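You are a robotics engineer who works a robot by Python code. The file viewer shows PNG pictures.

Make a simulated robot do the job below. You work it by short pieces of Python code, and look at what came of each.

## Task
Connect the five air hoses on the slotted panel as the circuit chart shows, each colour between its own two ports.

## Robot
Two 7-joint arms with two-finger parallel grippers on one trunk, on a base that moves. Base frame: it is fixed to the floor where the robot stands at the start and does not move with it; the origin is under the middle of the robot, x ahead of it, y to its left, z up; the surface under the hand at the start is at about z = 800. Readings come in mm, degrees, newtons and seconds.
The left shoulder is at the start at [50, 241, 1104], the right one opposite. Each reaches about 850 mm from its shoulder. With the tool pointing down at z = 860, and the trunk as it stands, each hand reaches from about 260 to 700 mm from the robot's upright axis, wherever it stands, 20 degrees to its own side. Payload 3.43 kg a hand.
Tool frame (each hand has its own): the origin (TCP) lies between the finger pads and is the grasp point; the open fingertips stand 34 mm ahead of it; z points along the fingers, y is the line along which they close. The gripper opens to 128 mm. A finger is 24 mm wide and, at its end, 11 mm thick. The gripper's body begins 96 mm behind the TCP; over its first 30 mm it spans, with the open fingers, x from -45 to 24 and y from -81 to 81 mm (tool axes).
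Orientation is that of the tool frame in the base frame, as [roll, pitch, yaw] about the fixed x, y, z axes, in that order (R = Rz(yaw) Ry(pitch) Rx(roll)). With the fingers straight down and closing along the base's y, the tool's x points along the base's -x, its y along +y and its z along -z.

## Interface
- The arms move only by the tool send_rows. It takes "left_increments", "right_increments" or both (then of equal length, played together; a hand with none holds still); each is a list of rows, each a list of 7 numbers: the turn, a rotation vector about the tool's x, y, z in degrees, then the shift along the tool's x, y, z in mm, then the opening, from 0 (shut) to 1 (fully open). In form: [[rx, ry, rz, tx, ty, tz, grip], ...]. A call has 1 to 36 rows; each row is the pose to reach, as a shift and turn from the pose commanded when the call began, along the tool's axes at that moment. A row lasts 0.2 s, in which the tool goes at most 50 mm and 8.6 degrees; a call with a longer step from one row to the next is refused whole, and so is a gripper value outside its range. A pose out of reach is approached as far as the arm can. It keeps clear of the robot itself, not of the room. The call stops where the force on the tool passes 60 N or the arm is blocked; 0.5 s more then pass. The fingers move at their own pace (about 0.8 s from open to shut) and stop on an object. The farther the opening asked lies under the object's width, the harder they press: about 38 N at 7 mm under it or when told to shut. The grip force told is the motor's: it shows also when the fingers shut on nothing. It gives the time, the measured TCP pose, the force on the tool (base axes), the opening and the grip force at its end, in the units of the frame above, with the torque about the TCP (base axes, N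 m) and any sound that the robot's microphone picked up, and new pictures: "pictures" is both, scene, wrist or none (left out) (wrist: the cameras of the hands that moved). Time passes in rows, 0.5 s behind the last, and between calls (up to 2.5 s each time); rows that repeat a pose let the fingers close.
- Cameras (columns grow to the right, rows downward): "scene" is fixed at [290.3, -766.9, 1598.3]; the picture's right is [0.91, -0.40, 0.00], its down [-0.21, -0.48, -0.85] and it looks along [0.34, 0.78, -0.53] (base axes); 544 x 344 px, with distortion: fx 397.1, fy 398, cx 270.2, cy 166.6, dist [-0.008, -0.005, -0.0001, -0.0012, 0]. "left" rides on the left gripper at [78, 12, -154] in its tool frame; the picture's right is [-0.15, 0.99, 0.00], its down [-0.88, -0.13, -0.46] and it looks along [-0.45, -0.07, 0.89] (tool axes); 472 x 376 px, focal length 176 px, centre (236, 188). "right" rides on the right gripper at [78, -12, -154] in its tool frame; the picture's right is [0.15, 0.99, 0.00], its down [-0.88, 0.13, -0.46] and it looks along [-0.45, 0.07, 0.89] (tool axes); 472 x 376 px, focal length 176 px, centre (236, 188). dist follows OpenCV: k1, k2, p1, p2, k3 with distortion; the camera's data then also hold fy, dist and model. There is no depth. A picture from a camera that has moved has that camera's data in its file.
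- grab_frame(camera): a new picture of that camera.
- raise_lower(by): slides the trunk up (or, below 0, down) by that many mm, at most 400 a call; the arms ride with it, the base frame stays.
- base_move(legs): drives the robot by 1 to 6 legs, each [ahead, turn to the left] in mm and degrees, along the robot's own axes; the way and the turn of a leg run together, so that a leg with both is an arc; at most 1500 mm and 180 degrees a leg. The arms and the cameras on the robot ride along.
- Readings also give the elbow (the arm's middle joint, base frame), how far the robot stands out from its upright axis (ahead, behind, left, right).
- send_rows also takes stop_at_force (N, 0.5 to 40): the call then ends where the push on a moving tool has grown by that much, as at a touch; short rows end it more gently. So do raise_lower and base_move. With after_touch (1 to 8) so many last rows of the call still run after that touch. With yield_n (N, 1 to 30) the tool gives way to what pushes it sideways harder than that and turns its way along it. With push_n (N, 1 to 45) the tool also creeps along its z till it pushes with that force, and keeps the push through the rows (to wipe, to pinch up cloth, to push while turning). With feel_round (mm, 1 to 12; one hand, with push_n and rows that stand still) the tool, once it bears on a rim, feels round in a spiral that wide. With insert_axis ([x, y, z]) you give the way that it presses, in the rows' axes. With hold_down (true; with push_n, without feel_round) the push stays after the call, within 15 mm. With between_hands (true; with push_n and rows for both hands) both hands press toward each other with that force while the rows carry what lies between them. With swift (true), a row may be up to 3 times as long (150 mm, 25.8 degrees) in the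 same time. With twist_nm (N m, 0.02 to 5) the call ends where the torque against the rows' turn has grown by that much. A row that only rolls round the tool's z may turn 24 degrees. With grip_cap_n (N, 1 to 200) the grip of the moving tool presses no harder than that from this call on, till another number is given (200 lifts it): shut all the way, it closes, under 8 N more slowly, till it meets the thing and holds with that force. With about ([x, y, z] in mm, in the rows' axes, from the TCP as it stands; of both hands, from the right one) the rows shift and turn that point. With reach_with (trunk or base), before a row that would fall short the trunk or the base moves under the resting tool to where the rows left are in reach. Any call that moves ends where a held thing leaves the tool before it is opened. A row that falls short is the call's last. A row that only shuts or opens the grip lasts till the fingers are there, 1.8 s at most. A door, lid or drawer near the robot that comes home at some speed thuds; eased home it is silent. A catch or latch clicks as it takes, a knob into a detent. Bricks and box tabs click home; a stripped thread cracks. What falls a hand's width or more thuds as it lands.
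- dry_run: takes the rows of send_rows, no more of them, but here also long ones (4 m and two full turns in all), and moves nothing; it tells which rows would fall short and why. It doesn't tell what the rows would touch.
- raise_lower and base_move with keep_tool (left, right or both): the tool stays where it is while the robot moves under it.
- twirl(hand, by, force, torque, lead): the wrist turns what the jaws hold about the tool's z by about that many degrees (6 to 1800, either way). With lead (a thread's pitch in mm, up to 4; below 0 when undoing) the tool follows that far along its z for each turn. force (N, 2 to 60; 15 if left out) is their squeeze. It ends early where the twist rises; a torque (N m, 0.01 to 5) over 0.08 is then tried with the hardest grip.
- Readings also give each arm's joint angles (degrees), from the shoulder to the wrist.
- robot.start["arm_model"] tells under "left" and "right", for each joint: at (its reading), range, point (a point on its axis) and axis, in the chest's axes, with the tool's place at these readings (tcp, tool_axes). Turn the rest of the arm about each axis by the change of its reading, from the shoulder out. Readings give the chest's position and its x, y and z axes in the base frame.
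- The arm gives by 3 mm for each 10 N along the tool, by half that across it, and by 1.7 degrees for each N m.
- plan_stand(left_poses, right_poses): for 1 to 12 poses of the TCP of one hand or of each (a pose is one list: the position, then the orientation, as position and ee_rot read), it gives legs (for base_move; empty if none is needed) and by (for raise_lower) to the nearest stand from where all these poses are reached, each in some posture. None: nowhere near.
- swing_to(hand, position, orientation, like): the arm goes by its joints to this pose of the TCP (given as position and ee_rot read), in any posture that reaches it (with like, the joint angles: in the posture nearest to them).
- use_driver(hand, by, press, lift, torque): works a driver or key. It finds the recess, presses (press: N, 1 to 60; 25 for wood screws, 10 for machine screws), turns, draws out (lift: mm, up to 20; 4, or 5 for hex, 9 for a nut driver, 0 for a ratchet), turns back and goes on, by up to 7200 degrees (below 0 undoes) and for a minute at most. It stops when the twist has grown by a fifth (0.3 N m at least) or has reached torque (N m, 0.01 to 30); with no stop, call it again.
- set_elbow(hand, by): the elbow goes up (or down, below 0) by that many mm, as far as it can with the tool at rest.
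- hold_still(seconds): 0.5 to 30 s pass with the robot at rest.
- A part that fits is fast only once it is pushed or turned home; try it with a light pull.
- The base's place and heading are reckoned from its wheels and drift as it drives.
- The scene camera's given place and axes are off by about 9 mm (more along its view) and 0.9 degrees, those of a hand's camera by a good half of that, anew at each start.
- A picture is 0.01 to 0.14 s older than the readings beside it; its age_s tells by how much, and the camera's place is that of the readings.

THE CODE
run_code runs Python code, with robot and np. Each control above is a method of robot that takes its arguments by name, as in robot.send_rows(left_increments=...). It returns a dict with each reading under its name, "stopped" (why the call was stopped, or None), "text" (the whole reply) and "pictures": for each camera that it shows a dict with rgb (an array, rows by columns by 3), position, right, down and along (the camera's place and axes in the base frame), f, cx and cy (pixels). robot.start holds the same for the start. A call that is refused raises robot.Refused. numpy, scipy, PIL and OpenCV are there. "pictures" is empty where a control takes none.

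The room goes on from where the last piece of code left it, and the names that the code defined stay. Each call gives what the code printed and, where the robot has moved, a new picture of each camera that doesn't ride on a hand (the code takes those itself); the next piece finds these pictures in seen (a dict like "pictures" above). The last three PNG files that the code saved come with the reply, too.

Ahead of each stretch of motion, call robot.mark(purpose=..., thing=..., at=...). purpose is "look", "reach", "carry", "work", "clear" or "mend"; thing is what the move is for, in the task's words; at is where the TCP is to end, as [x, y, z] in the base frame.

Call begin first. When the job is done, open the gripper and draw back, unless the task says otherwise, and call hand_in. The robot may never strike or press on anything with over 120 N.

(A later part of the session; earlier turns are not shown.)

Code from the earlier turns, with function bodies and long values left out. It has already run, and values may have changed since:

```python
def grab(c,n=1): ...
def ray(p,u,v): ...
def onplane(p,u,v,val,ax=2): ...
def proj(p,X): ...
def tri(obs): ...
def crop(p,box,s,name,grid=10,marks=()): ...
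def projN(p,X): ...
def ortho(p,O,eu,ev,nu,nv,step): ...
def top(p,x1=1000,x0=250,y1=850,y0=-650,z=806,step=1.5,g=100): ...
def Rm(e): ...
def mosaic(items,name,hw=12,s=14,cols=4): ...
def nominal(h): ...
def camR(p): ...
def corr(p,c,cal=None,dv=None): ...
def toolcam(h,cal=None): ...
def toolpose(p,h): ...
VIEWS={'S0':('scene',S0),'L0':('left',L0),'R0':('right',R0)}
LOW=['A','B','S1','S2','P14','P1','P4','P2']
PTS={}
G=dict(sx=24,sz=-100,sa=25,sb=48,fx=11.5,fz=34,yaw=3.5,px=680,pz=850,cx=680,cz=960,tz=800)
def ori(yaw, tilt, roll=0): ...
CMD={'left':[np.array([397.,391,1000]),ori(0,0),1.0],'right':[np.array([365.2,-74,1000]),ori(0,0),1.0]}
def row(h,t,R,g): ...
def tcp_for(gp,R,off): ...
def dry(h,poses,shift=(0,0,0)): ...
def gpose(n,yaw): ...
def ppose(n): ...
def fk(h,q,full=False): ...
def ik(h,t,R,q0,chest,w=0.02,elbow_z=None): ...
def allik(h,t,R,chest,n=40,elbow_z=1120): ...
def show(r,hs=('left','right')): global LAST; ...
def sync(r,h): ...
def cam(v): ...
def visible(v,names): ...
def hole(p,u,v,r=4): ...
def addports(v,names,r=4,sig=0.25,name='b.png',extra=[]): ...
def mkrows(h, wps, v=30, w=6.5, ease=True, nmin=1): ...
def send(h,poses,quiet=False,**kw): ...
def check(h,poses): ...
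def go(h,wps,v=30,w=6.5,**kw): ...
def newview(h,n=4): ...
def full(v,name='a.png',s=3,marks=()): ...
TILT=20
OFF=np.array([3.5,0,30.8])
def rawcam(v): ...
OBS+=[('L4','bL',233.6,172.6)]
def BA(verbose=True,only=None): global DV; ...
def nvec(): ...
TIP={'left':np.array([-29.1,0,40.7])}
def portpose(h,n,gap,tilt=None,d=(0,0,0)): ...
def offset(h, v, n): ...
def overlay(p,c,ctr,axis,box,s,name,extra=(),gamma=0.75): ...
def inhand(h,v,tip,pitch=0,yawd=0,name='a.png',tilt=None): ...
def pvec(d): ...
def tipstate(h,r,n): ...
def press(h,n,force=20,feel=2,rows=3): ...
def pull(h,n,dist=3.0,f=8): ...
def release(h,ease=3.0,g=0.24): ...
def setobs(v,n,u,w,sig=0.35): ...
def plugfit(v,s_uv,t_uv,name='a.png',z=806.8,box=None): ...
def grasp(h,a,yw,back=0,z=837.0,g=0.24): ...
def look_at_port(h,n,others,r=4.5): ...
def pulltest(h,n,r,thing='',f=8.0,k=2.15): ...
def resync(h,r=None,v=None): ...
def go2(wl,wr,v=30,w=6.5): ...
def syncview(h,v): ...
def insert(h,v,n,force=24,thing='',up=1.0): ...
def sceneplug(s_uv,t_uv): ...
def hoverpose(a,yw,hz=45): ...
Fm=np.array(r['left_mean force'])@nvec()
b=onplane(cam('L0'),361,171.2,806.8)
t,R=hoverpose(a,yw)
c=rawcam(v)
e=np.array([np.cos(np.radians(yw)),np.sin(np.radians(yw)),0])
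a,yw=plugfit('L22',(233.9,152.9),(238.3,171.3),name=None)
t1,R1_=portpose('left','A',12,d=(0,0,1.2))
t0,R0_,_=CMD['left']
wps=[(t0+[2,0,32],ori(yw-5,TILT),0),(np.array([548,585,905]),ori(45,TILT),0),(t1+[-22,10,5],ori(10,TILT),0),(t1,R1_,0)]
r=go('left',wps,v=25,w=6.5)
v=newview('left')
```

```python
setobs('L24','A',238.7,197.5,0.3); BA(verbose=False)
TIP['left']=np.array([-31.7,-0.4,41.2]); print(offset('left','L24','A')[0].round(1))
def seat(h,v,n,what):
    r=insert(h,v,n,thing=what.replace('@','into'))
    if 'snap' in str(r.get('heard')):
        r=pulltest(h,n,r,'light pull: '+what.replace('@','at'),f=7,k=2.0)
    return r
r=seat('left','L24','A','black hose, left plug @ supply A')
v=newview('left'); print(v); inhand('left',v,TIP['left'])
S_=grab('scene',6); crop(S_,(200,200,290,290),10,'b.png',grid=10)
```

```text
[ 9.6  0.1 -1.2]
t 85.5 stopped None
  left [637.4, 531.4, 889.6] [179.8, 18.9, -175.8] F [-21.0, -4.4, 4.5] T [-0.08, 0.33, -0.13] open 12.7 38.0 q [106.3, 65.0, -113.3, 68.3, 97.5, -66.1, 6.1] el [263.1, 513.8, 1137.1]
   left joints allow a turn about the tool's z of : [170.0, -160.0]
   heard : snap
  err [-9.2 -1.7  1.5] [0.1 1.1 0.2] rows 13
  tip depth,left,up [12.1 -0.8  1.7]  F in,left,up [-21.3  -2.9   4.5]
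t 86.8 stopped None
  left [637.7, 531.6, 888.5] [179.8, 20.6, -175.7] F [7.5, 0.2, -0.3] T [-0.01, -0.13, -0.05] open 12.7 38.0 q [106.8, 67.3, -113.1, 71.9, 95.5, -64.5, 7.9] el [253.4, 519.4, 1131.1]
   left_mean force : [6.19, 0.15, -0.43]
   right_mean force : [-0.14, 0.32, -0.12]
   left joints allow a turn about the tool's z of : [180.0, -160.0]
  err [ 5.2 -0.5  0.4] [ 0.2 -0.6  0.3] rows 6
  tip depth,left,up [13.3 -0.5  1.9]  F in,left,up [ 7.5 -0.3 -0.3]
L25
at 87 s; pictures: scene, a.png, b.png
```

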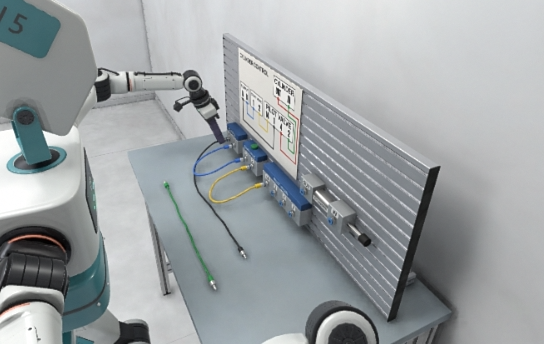

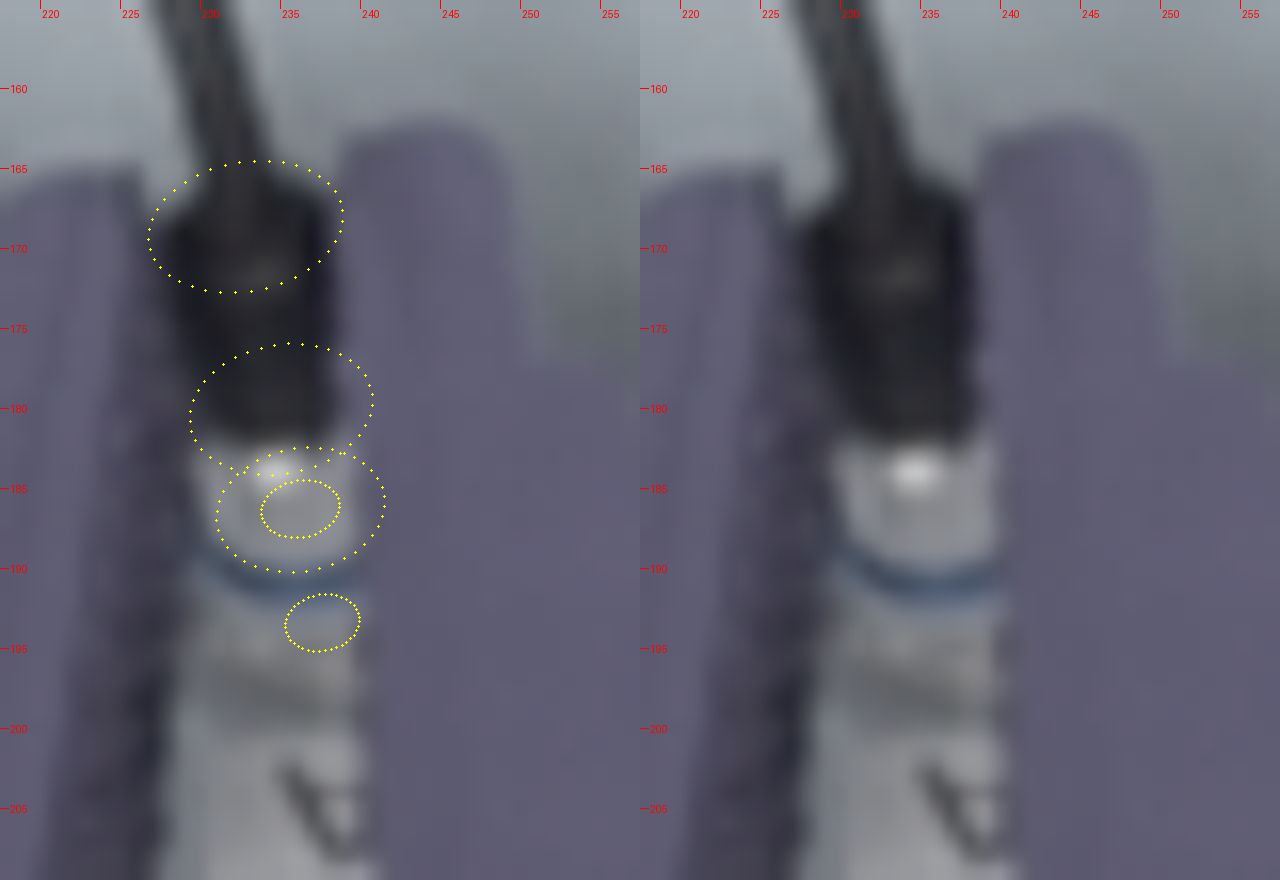

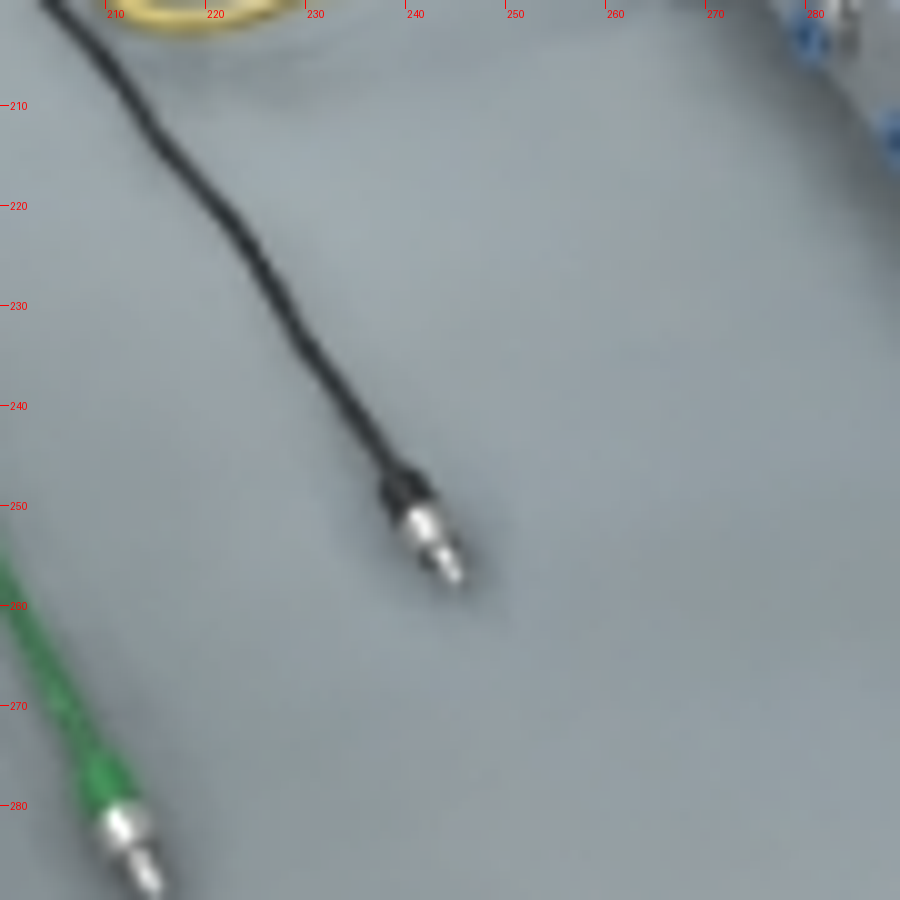

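```python
a,yw=sceneplug((240.2,248.9),(245.2,257.2))
Fm=np.array(r['left_mean force'])@nvec()
robot.mark(purpose='clear',thing='black hose, left plug',at=list(CMD['left'][0]+[-10,0,40]))
r=release('left',Fm/2.2); resync('left',r)
t0,R0_,_=CMD['left']; t,R=hoverpose(a,yw)
robot.mark(purpose='reach',thing='black hose, right plug',at=list(tcp_for(a,R,OFF)))
r=go('left',[(t0+[-12,0,42],R0_,0.24),(np.array([580,280,960]),ori(yw/2,TILT),0.24),(t+[0,40,25],ori(yw+6,TILT),0.24),(t,R,0.24)],v=42,w=7)
v=newview('left'); print(v); full(v); resync('left',r,v)
c=rawcam(v); e=np.array([np.cos(np.radians(yw)),np.sin(np.radians(yw)),0]); print(proj(c,a),proj(c,a+33*e)); crop(VIEWS[v][1],(205,125,260,185),14,'b.png',grid=5)
```

```text
scene plug [541.8   6.4 806.8] -86.3 34.8
t 91.7 stopped None
  left [539.8, 23.4, 880.0] [-179.8, 19.6, 93.8] F [0.1, 0.2, 0.0] T [0.0, 0.02, -0.01] open 30.9 0.1 q [101.5, 27.3, -104.7, 96.1, 106.9, -61.4, -22.3] el [401.5, 366.5, 1150.9]
   left joints allow a turn about the tool's z of : [150.0, -220.0]
  err [-1.   1.7 -1.9] [0.4 0.2 0. ] rows 16
L26
[235.0379054  155.04349087] [238.15788988 173.14270765]
at 92 s; pictures: scene, a.png, b.png
```

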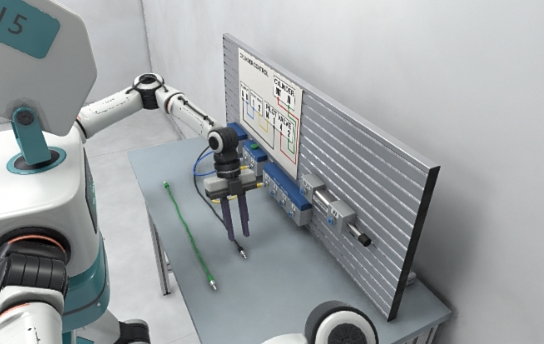

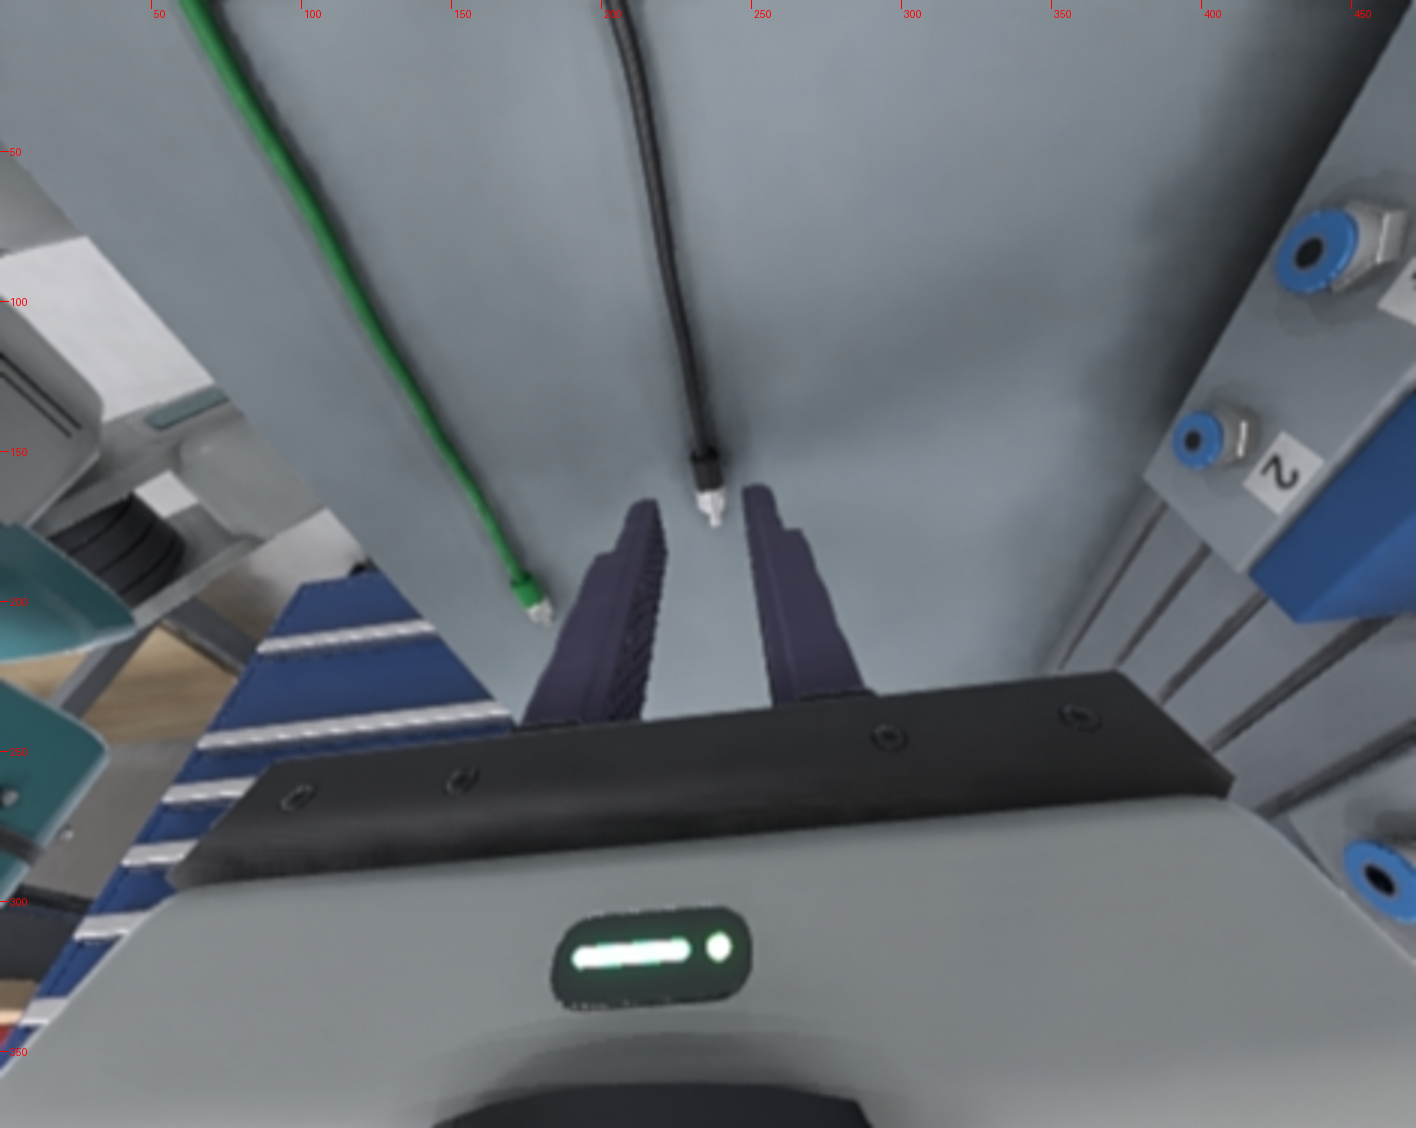

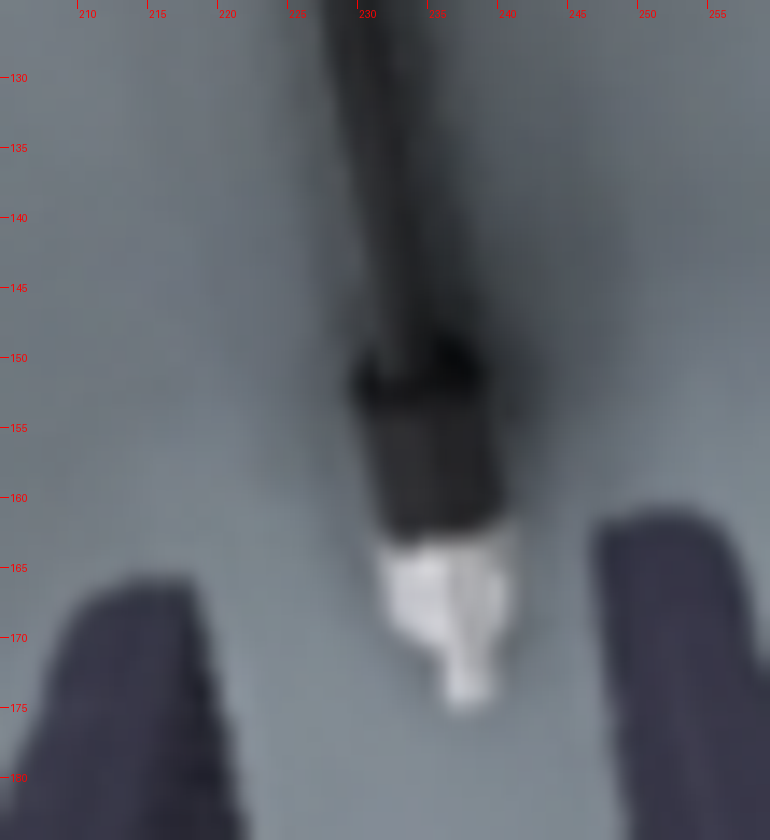

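```python
addports('L26',['P4','P2','OUT'],r=6,name=None); BA(verbose=False); print(DV['L26'].round(1),PTS['OUT'])
a,yw=plugfit('L26',(235.2,155.7),(238.1,173.8),name=None)
syncview('left','L26')
robot.mark(purpose='reach',thing='black hose, right plug',at=[float(a[0]),float(a[1]),837])
r=grasp('left',a,yw,back=0.5)
v=newview('left'); print(v); resync('left',r,v)
TIP['left']=np.array([-29.5,-0.7,40.8]); inhand('left',v,TIP['left'],name='c.png')
assert 11.5<r['left_opening']<14
t1,R1_=portpose('left','P1',12,d=(0,0,1.2)); t0,R0_,_=CMD['left']
robot.mark(purpose='carry',thing='black hose, right plug to pilot valve 1',at=list(portpose('left','P1',-13)[0]))
wps=[(t0+[1,5,30],ori(yw+4,TILT),0),(np.array([575,90,895]),ori(-42,TILT),0),(t1+[-20,-14,4],ori(-3,TILT),0),(t1,R1_,0)]
r=go('left',wps,v=25,w=6.5)
v,d=look_at_port('left','P1',['P2','OUT'],r=5)
inhand('left',v,TIP['left']); full(v,'b.png'); print(proj(cam(v),PTS['P1']))
```

```text
P4 pred-meas [ 2.8 -2.1]
P2 pred-meas [ 2.  -1.2]
OUT pred-meas [ 3.3 -0.9]
[ 0.8  0.7 -0.   0.  -0.   0.1] [707.761639   -16.7704694  974.27601772]
sleeve [542.9   6.2 806.8] len 33.2 yaw -86.8
t 93.7 stopped None
  left [542.9, 11.6, 838.2] [179.6, 20.7, 92.9] F [0.2, -0.3, -0.4] T [0.04, 0.01, -0.01] open 12.6 37.7 q [96.7, 25.6, -106.0, 94.6, 102.7, -57.1, -22.5] el [407.4, 357.4, 1128.0]
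   left_mean force : [0.09, -0.28, -0.01]
   right_mean force : [0.04, 0.14, 0.3]
   left joints allow a turn about the tool's z of : [150.0, -220.0]
  err [ 0.4 -2.3  1.2] [-0.7 -0.4 -0.1] rows 7
L27
t 97.5 stopped None
  left [642.4, 148.6, 889.2] [179.9, 19.9, -175.7] F [-0.4, 0.2, 0.1] T [-0.02, -0.01, 0.01] open 12.6 37.6 q [110.9, 28.2, -117.4, 91.9, 89.2, -64.6, 67.9] el [387.7, 374.6, 1191.2]
   left joints allow a turn about the tool's z of : [240.0, -100.0]
  err [0.4 0.6 0.5] [0.1 0.1 0.3] rows 17
L28
P2 pred-meas [0.7 0.7]
OUT pred-meas [-1.2  8.6]
offset in,left,up [13.1 -3.4 -6.1] dv [-0.5  2.3  5.5 -0.1 -0.   0.1]
[235.61693745 195.36200309]
at 98 s; pictures: scene, c.png, a.png, b.png
```

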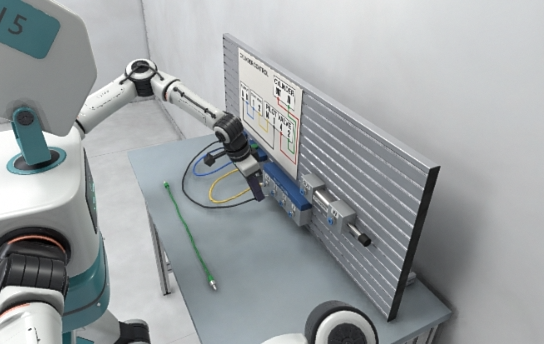

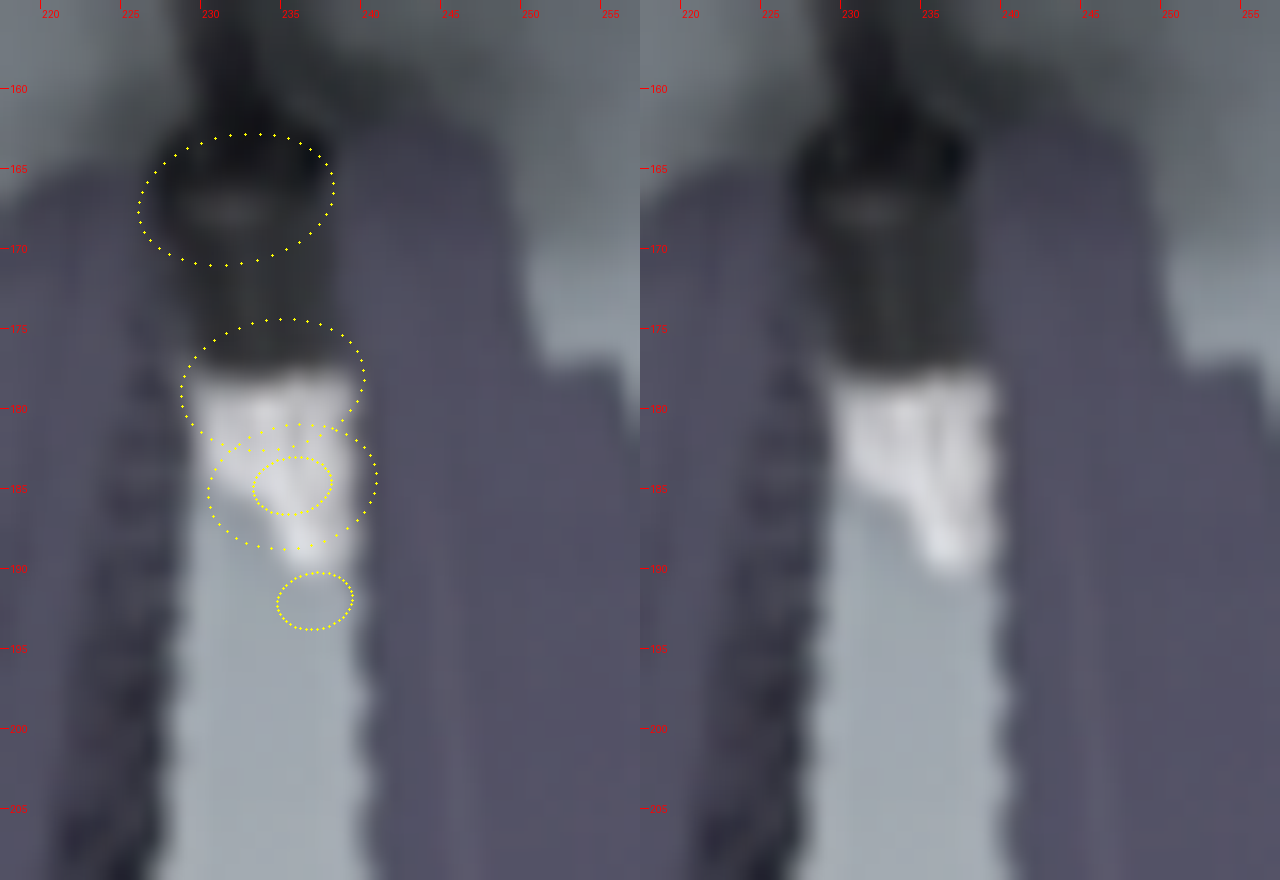

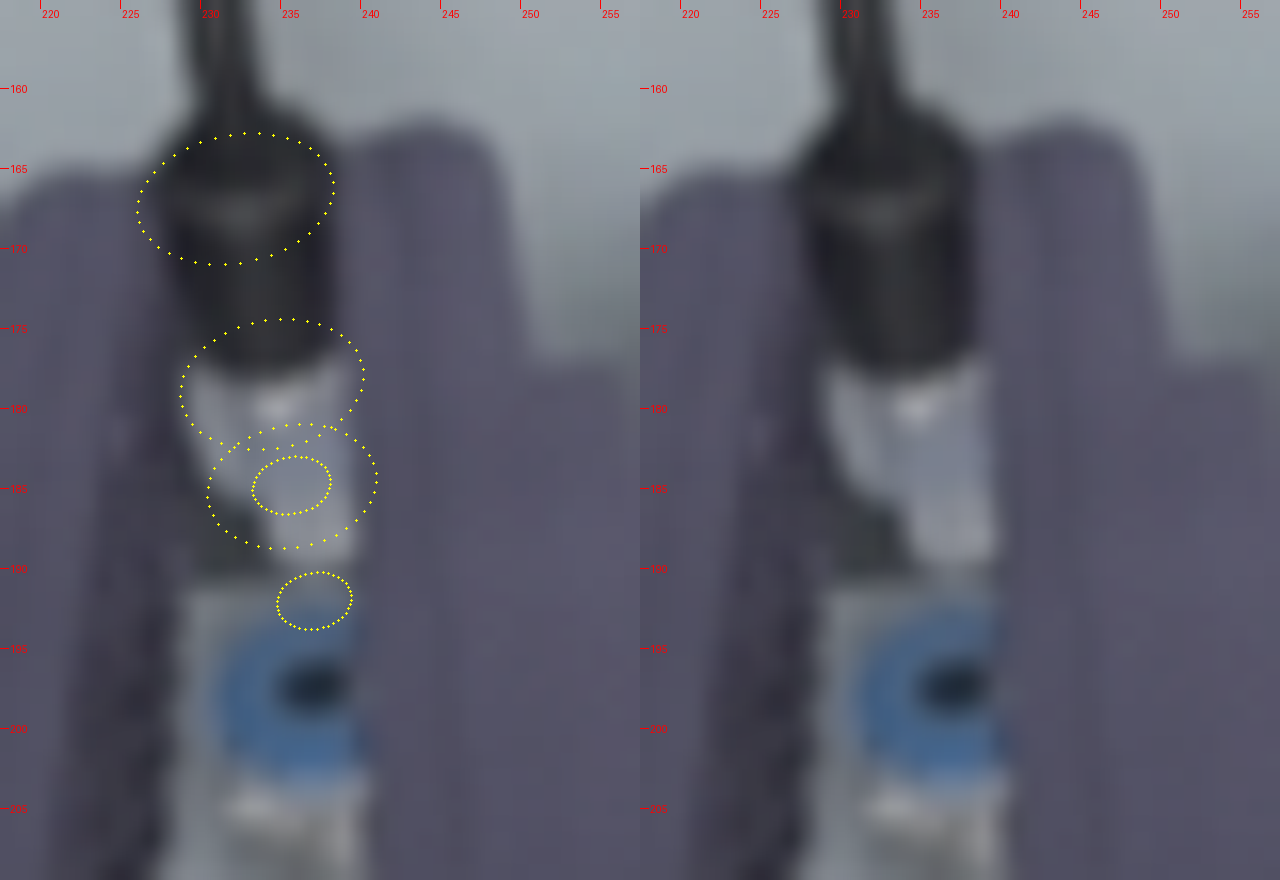

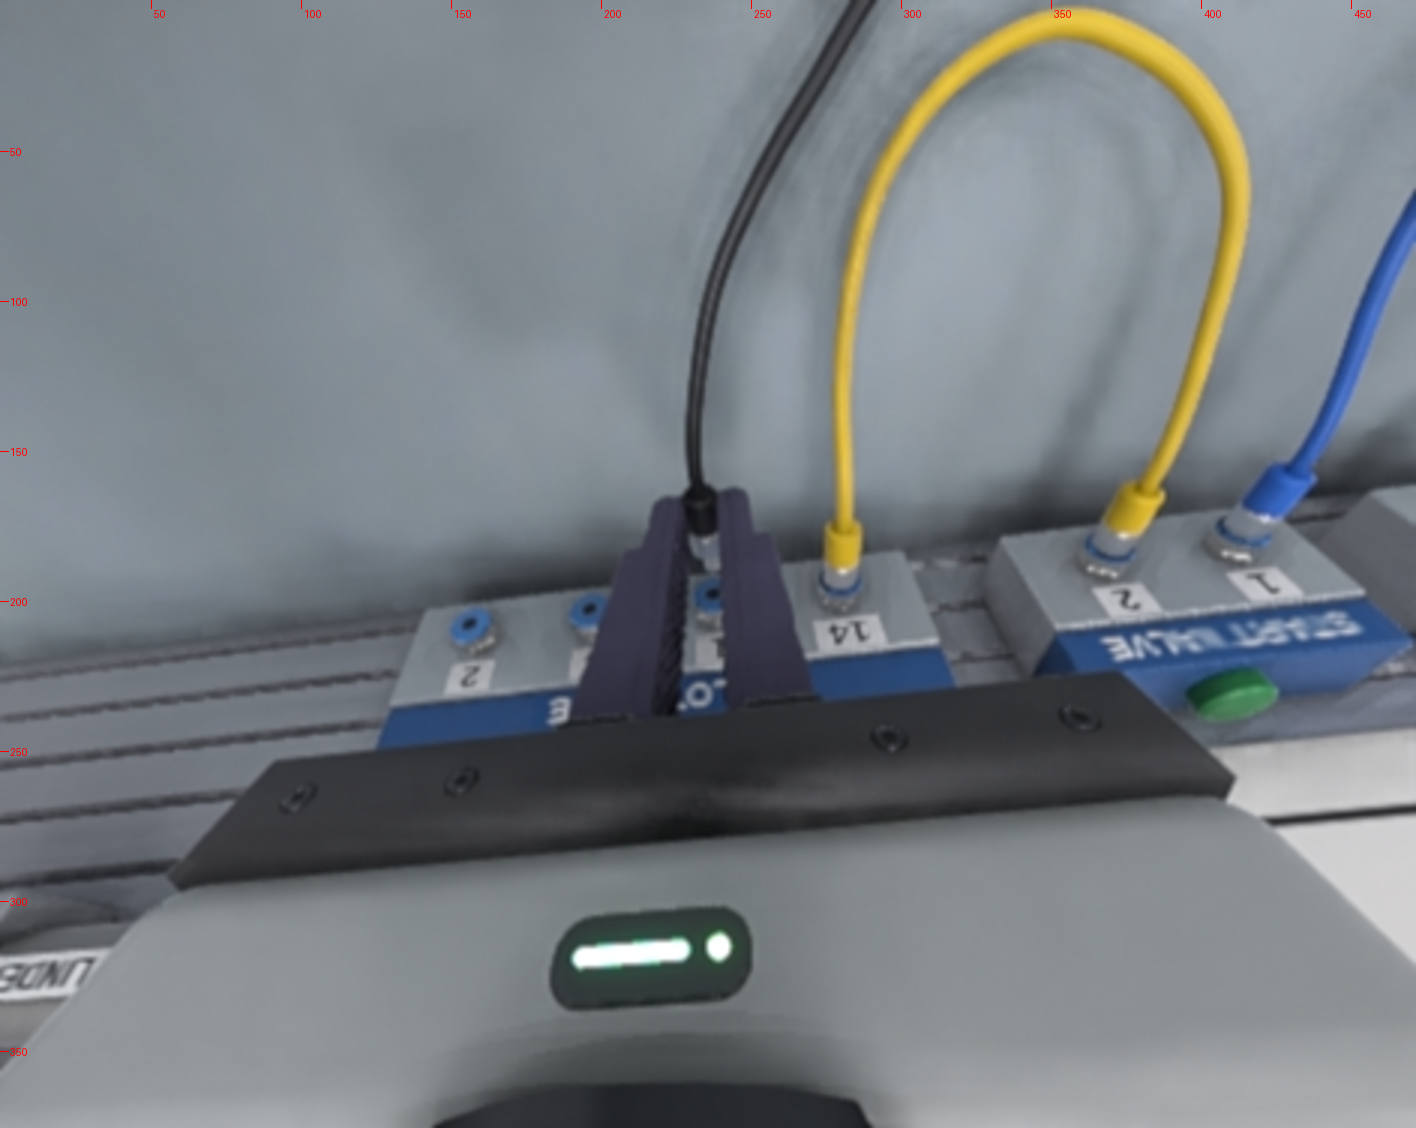

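```python
OBS[:]=[o for o in OBS if o[:2]!=('L28','OUT')]
setobs('L28','P1',237.1,197.4,0.3); addports('L28',['P4'],name=None); setobs('L28','P4',196.7,202.7,0.4)
BA(only=['P1','P2','OUT','IN'])
TIP['left']=np.array([-26.0,-0.6,42.9]); print(offset('left','L28','P1')[0].round(1),DV['L28'].round(1))
inhand('left','L28',TIP['left'],pitch=-3)
inhand('left','L20',[-29.2,-0.8,41.0],name='b.png')
```

```text
P4 pred-meas [-0.8 -2.3]
  res left f-- [1.  0.4]
cost 54.0 {'left': array([ 1.62,  1.38, -2.26, -0.23,  0.12, -0.23]), 'right': array([-1.78,  6.38, -5.36, -0.33,  0.21, -0.08]), 'scene': array([ 0.15,  4.95,  9.34, -0.61, -0.36, -1.57])}
{'sx': (23.52, 0.89), 'sz': (-106.09, 0.97), 'sa': (28.87, 0.45), 'sb': (52.61, 0.82), 'fx': (11.36, 0.17), 'fz': (32.39, 0.74), 'yaw': (4.02, 0.09), 'px': (706.12, 0.55), 'pz': (859.17, 0.63), 'cx': (706.61, 0.8), 'cz': (974.14, 0.69), 'tz': (800.21, 0.46), 'dx': (0.22, 0.9), 'dy': (0.66, 0.89), 'dth': (-0.02, 0.08)}
P1 [695.6 150.9 859.1] [0.4 0.4 0.6]
P2 [703.3  39.3 859.1] [0.5 0.5 0.6]
OUT [707.7 -16.9 974.2] [0.8 1.  0.7]
IN [ 717.  -146.9  974. ] [0.9 1.3 0.7]
[14.7 -1.5  2.1] [ 0.5  0.3  0.4  0.  -0.   0. ]
at 98 s; pictures: a.png, b.png
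```

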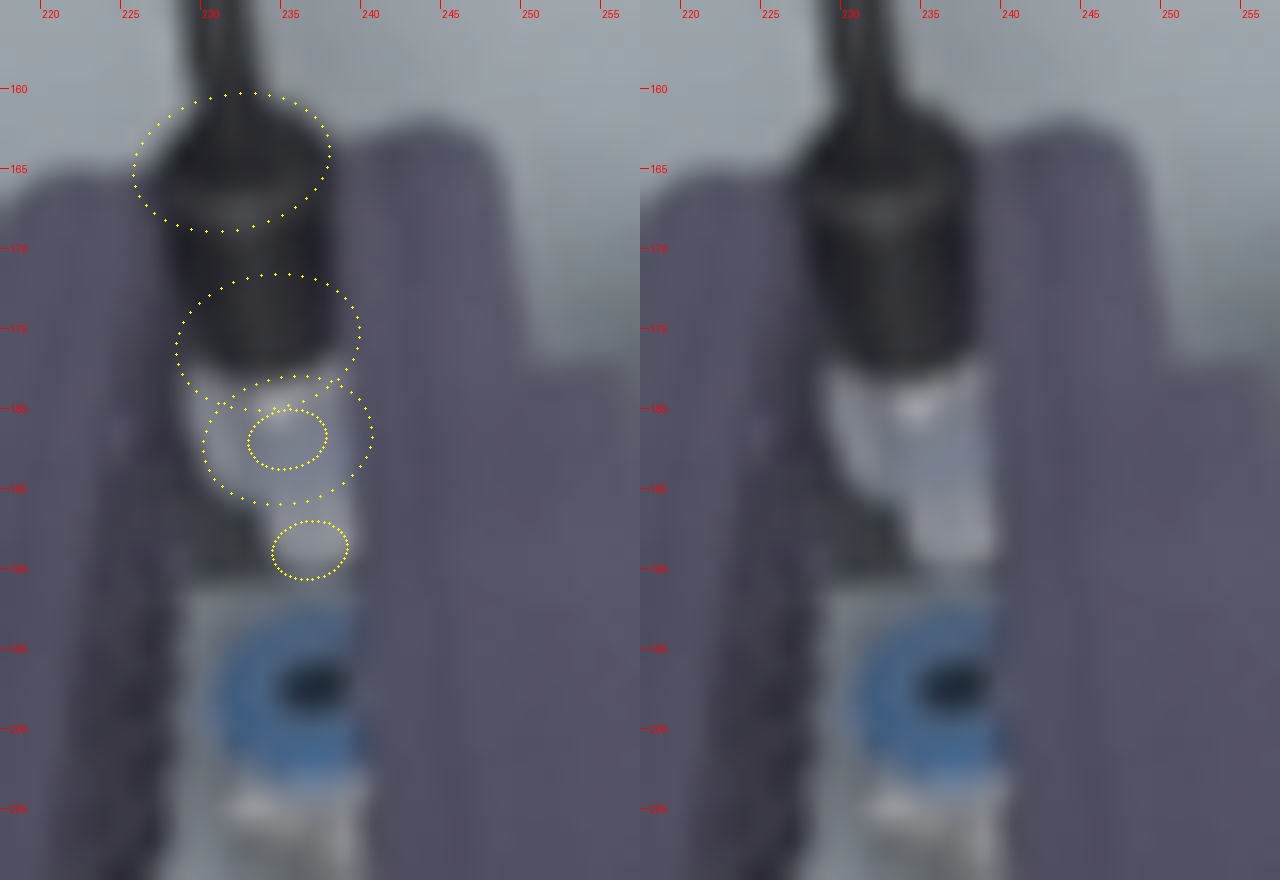

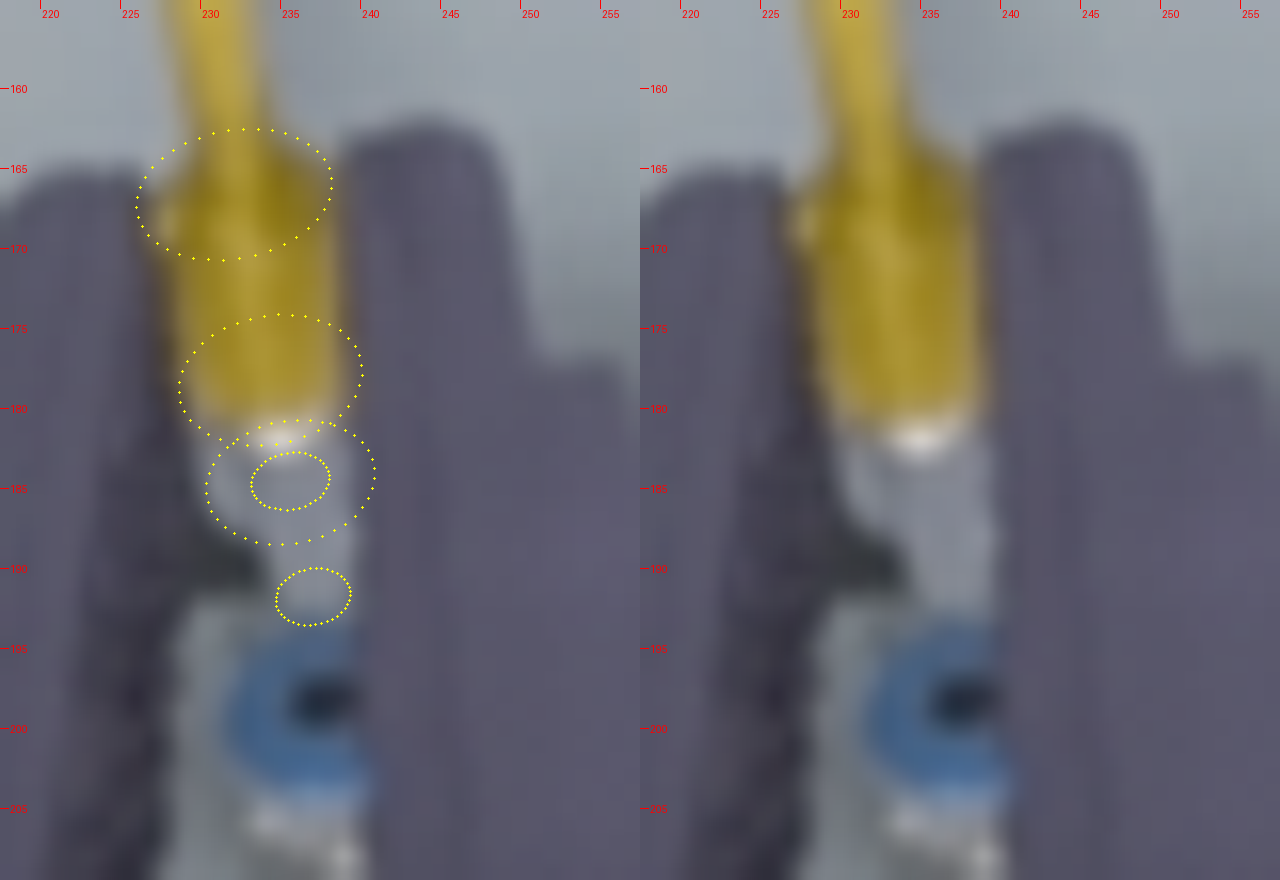

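```python
def insert(h,v,n,force=24,thing='',up=1.0,tilt=None):
    d,tt,Rt=offset(h,v,n)
    CMD[h][0]=tt.copy(); CMD[h][1]=Rt.copy()
    R=ori(G['yaw'],tilt or TILT); base=PTS[n]-R@TIP[h]+[0,0,up]
    robot.mark(purpose='work',thing=thing,at=list(base+nvec()*13))
    ss=[s for s in (-11,-8,-4.5) if s>-d[0]+1.5]+list(np.linspace(-2,22,11))
    r=send(h,[(base+nvec()*s,R,0) for s in ss],stop_at_force=force); tipstate(h,r,n); return r
def seat(h,v,n,what,**kw):
    r=insert(h,v,n,thing=what.replace('@','into'),**kw)
    if 'snap' in str(r.get('heard')):
        r=pulltest(h,n,r,'light pull: '+what.replace('@','at'),f=7,k=2.0)
    return r
r=seat('left','L28','P1','black hose, right plug @ pilot valve 1',tilt=22)
v=newview('left'); print(v); inhand('left',v,TIP['left'],pitch=-3)
S_=grab('scene',6); crop(S_,(130,130,330,310),7,'b.png',grid=10)
```

```text
t 101.2 stopped stopped in row 14 (left hand): the force on the tool changed by as much as was asked; the commanded pose now lies on the row's line, as far along as the tool got
  left [667.7, 149.1, 891.9] [179.7, 20.3, -176.2] F [-5.0, 0.7, 4.5] T [0.04, 0.08, 0.07] open 12.6 37.8 q [109.0, 26.0, -116.6, 85.0, 90.4, -64.3, 62.9] el [393.7, 360.4, 1185.5]
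   left joints allow a turn about the tool's z of : [230.0, -110.0]
   heard : snap
   stopped in row 14 (left hand) : the force on the tool changed by as much as was asked; the commanded pose now lies on the row's line, as far along as the tool got
  err [-9.7 -1.2  1.7] [ 0.2  1.7 -0.1] rows 14
  tip depth,left,up [11.3 -0.4  1.5]  F in,left,up [-4.9  1.   4.5]
t 102.5 stopped None
  left [667.2, 149.1, 891.5] [179.7, 21.1, -176.2] F [6.4, 2.1, 1.3] T [0.02, -0.24, 0.01] open 12.6 37.7 q [109.3, 26.4, -116.8, 86.3, 89.3, -63.8, 64.2] el [392.3, 365.6, 1188.1]
   left_mean force : [5.92, 1.16, 0.12]
   right_mean force : [-0.13, 0.24, 0.49]
   left joints allow a turn about the tool's z of : [230.0, -110.0]
  err [ 5.5  0.4 -0.4] [ 0.1 -0.8 -0. ] rows 6
  tip depth,left,up [11.3 -0.4  1.7]  F in,left,up [6.5 1.6 1.3]
L29
at 103 s; pictures: scene, a.png, b.png
```

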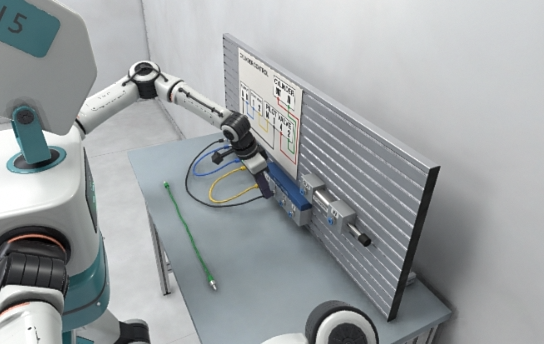

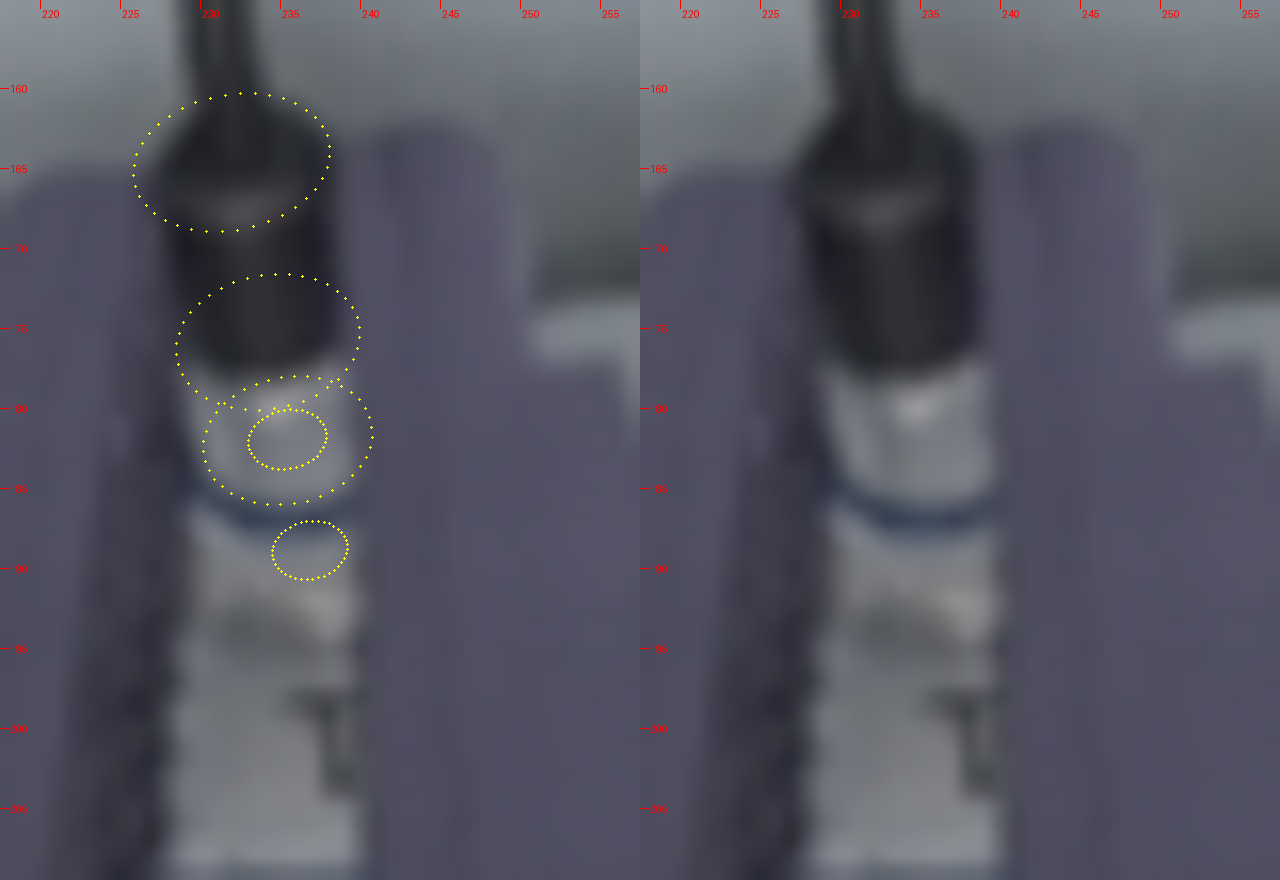

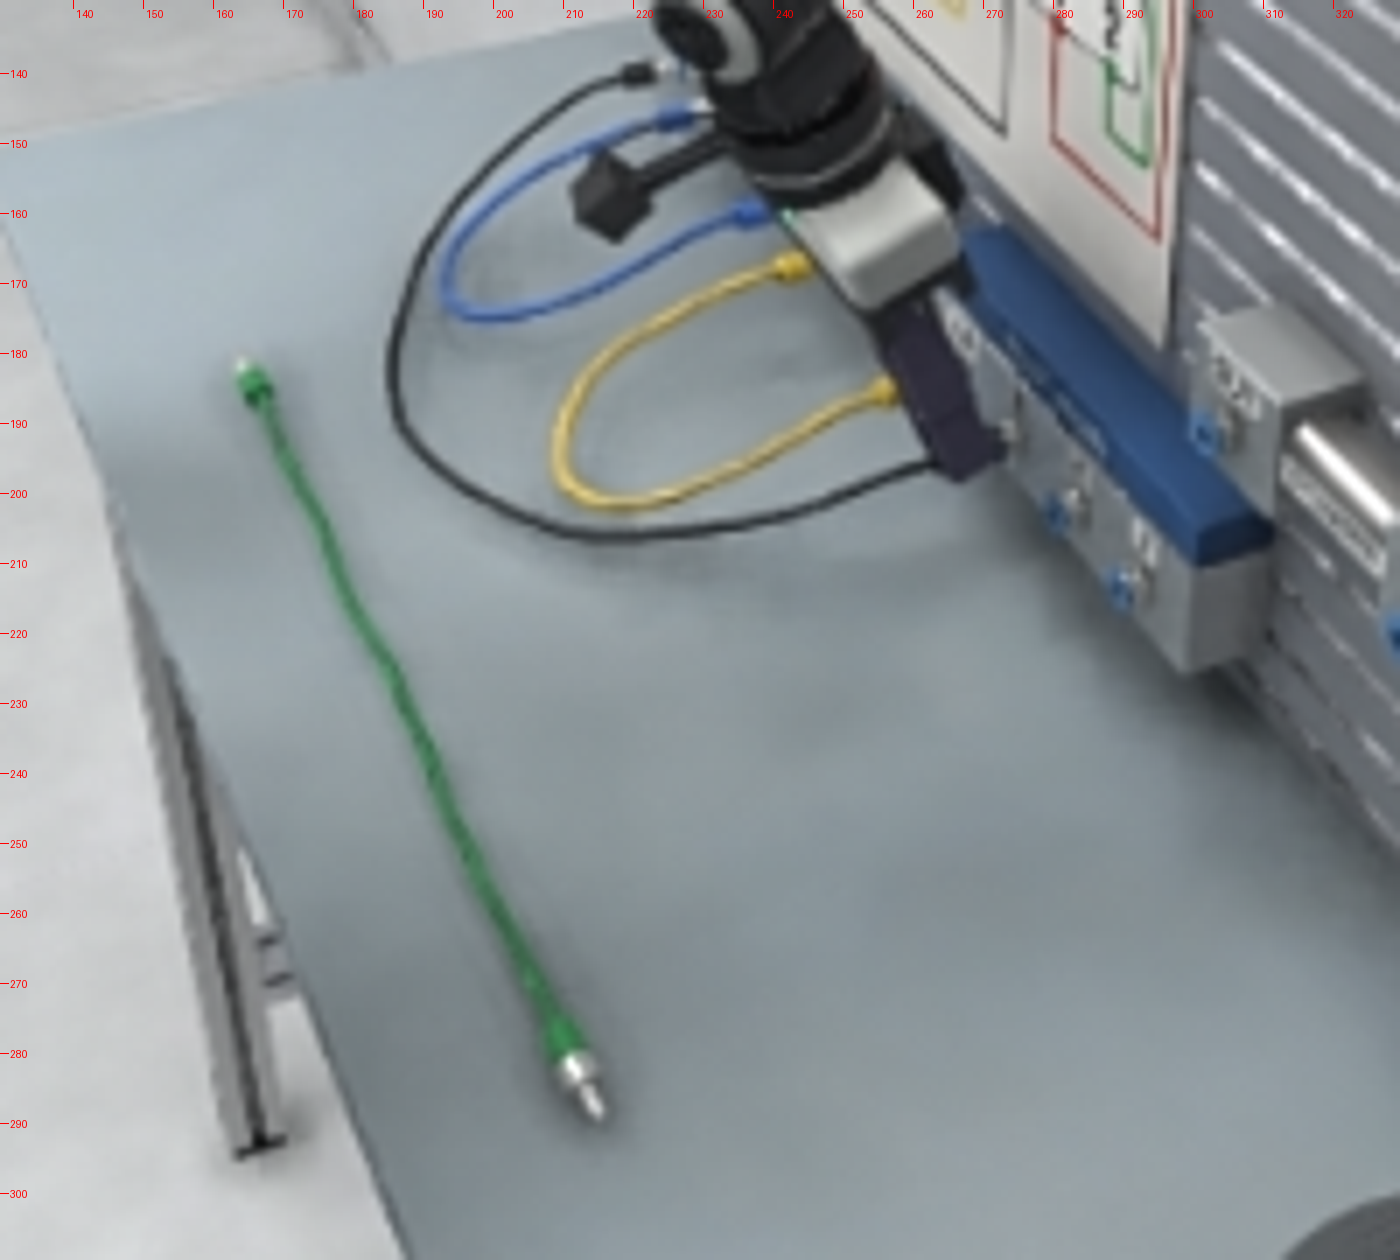

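```python
aL=PTS['gL'].copy(); aR=PTS['gR'].copy()
bL_=onplane(cam('L0'),251,144.7,806.8); bR_=onplane(cam('R0'),218.7,172.4,806.8)
ywL=np.degrees(np.arctan2(bL_[1]-aL[1],bL_[0]-aL[0])); ywR=np.degrees(np.arctan2(bR_[1]-aR[1],bR_[0]-aR[0])); print(aL,ywL,aR,ywR)
tL,RL=hoverpose(aL,ywL); tR,RR_=hoverpose(aR,ywR)
Fm=np.array(r['left_mean force'])@nvec()
t0,R0_,_=CMD['left']
wl=[(t0+[-12,0,42],R0_,0.24),(np.array([530,280,955]),ori(ywL/2,TILT),0.24),(tL+[15,-20,25],ori(ywL-8,TILT),0.24),(tL,RL,0.24)]
wr=[(np.array([470,-400,1010]),ori(-80,25),0.24),(tR+[0,-45,30],ori(ywR,TILT),0.24),(tR,RR_,0.24)]
print(check('left',mkrows('left',wl,38,7)),check('right',mkrows('right',wr,38,7)))
```

```text
[408.80706357 388.36521041 806.85442307] 91.99052232944508 [438.01846374 -66.07256325 806.70795512] -84.25599786611836
True True
at 103 s; pictures: scene
```

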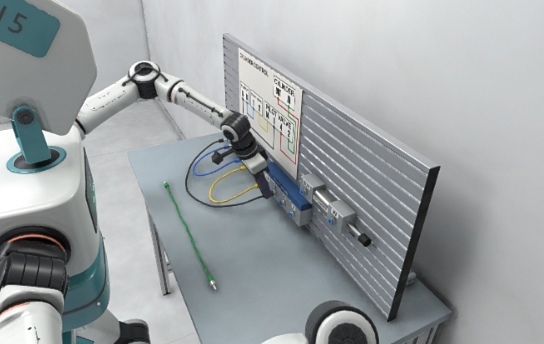

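```python
for wrist,yw,tl in [((420,-715,950),-100,-50),((430,-700,930),-105,-55),((450,-690,960),-110,-50)]:
    R=ori(yw,tl); t=np.array(wrist)+236*R[:,2]
    wlook=[(np.array([435,-660,900]),ori(-104,0),0.24),(t,R,0.24)]
    pr=mkrows('right',wlook,38,7.5); q,e,el=ik('right',t,R,np.array([100,70,-100,40,-90,80,-90.]),np.array([70,0,1103.]))
    print(t.round(0),len(pr),check('right',pr),'cam',(t+R@[78,-11.5,-154]).round(0),q.round(0),el.round(0))
c=rawcam('R2'); print('cabinet top corner ray', ray(c,472-1-1143/3,376-1-880/3), onplane(c,472-1-1143/3,376-1-880/3,202,0))
print('table NR',onplane(cam('R0'),65.5,124,800))
```

```text
[ 451. -537.  798.] 15 True cam [ 428. -602.  957.] [  66.   76.  -95.   44.  -29.   93. -124.] [ 206. -537. 1063.]
[ 480. -513.  795.] 15 True cam [ 448. -589.  947.] [  62.   74.  -91.   44.  -23.   89. -121.] [ 212. -534. 1053.]
[ 512. -520.  808.] 15 True cam [ 478. -580.  967.] [  68.   74.  -92.   47.  -28.   84. -112.] [ 215. -534. 1064.]
cabinet top corner ray (array([ 439.60270674, -569.85344752, 1143.37288962]), array([-0.73611288, -0.39221042, -0.55164193])) [ 202.         -696.45122781  965.31376303]
table NR [ 387.4866495  -406.87479352  800.        ]
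at 103 s; pictures: scene
```

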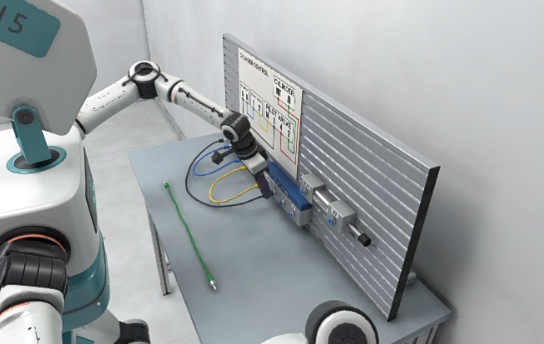

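```python
robot.mark(purpose='clear',thing='black hose, right plug',at=list(CMD['left'][0]+[-10,0,40]))
r=release('left',Fm/2.2); resync('left',r)
t0,R0_,_=CMD['left']
wl=[(t0+[-12,0,42],R0_,0.24),(np.array([530,280,955]),ori(ywL/2,TILT),0.24),(tL+[15,-20,25],ori(ywL-8,TILT),0.24),(tL,RL,0.24)]
R=ori(-102,-52); t=np.array([425,-712,945])+236*R[:,2]
wlook=[(np.array([435,-660,900]),ori(-104,0),0.24),(t,R,0.24)]
robot.mark(purpose='look',thing='red hose (floor under the table); left hand reaches for the green left plug',at=list(t))
r=go2(wl,wlook,v=38,w=7.5)
vl=newview('left'); print(vl); full(vl); resync('left',r,vl)
v=newview('right'); print(v); resync('right',r,v); full(v,'b.png')
c=rawcam(vl); e=np.array([np.cos(np.radians(ywL)),np.sin(np.radians(ywL)),0]); print(proj(c,aL),proj(c,aL+33*e)); crop(VIEWS[vl][1],(205,125,260,185),14,'c.png',grid=5)
```

```text
t 107.2 stopped None
  left [408.5, 374.1, 880.4] [-179.8, 19.7, -88.1] F [-0.1, -1.4, -0.2] T [-0.02, -0.01, -0.01] open 30.4 0.1 q [124.4, 70.0, -127.9, 129.9, 84.6, -95.6, 148.0] el [229.0, 526.3, 1159.7]
  right [464.0, -529.8, 801.0] [179.6, -51.8, 78.0] F [1.0, 0.5, 0.2] T [-0.04, 0.0, -0.04] open 31.6 0.0 q [84.4, 74.4, -124.6, 44.8, -14.5, 89.6, -126.7] el [221.7, -537.2, 1080.3]
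   left joints allow a turn about the tool's z of : [320.0, -20.0]
   right joints allow a turn about the tool's z of : [300.0, -40.0]
  err [-0.8  1.  -1.6]
  err [0.3 0.3 1.3]
L30
R3
[231.94110033 152.75584473] [235.37213072 171.1596513 ]
at 107 s; pictures: scene, a.png, b.png, c.png
```

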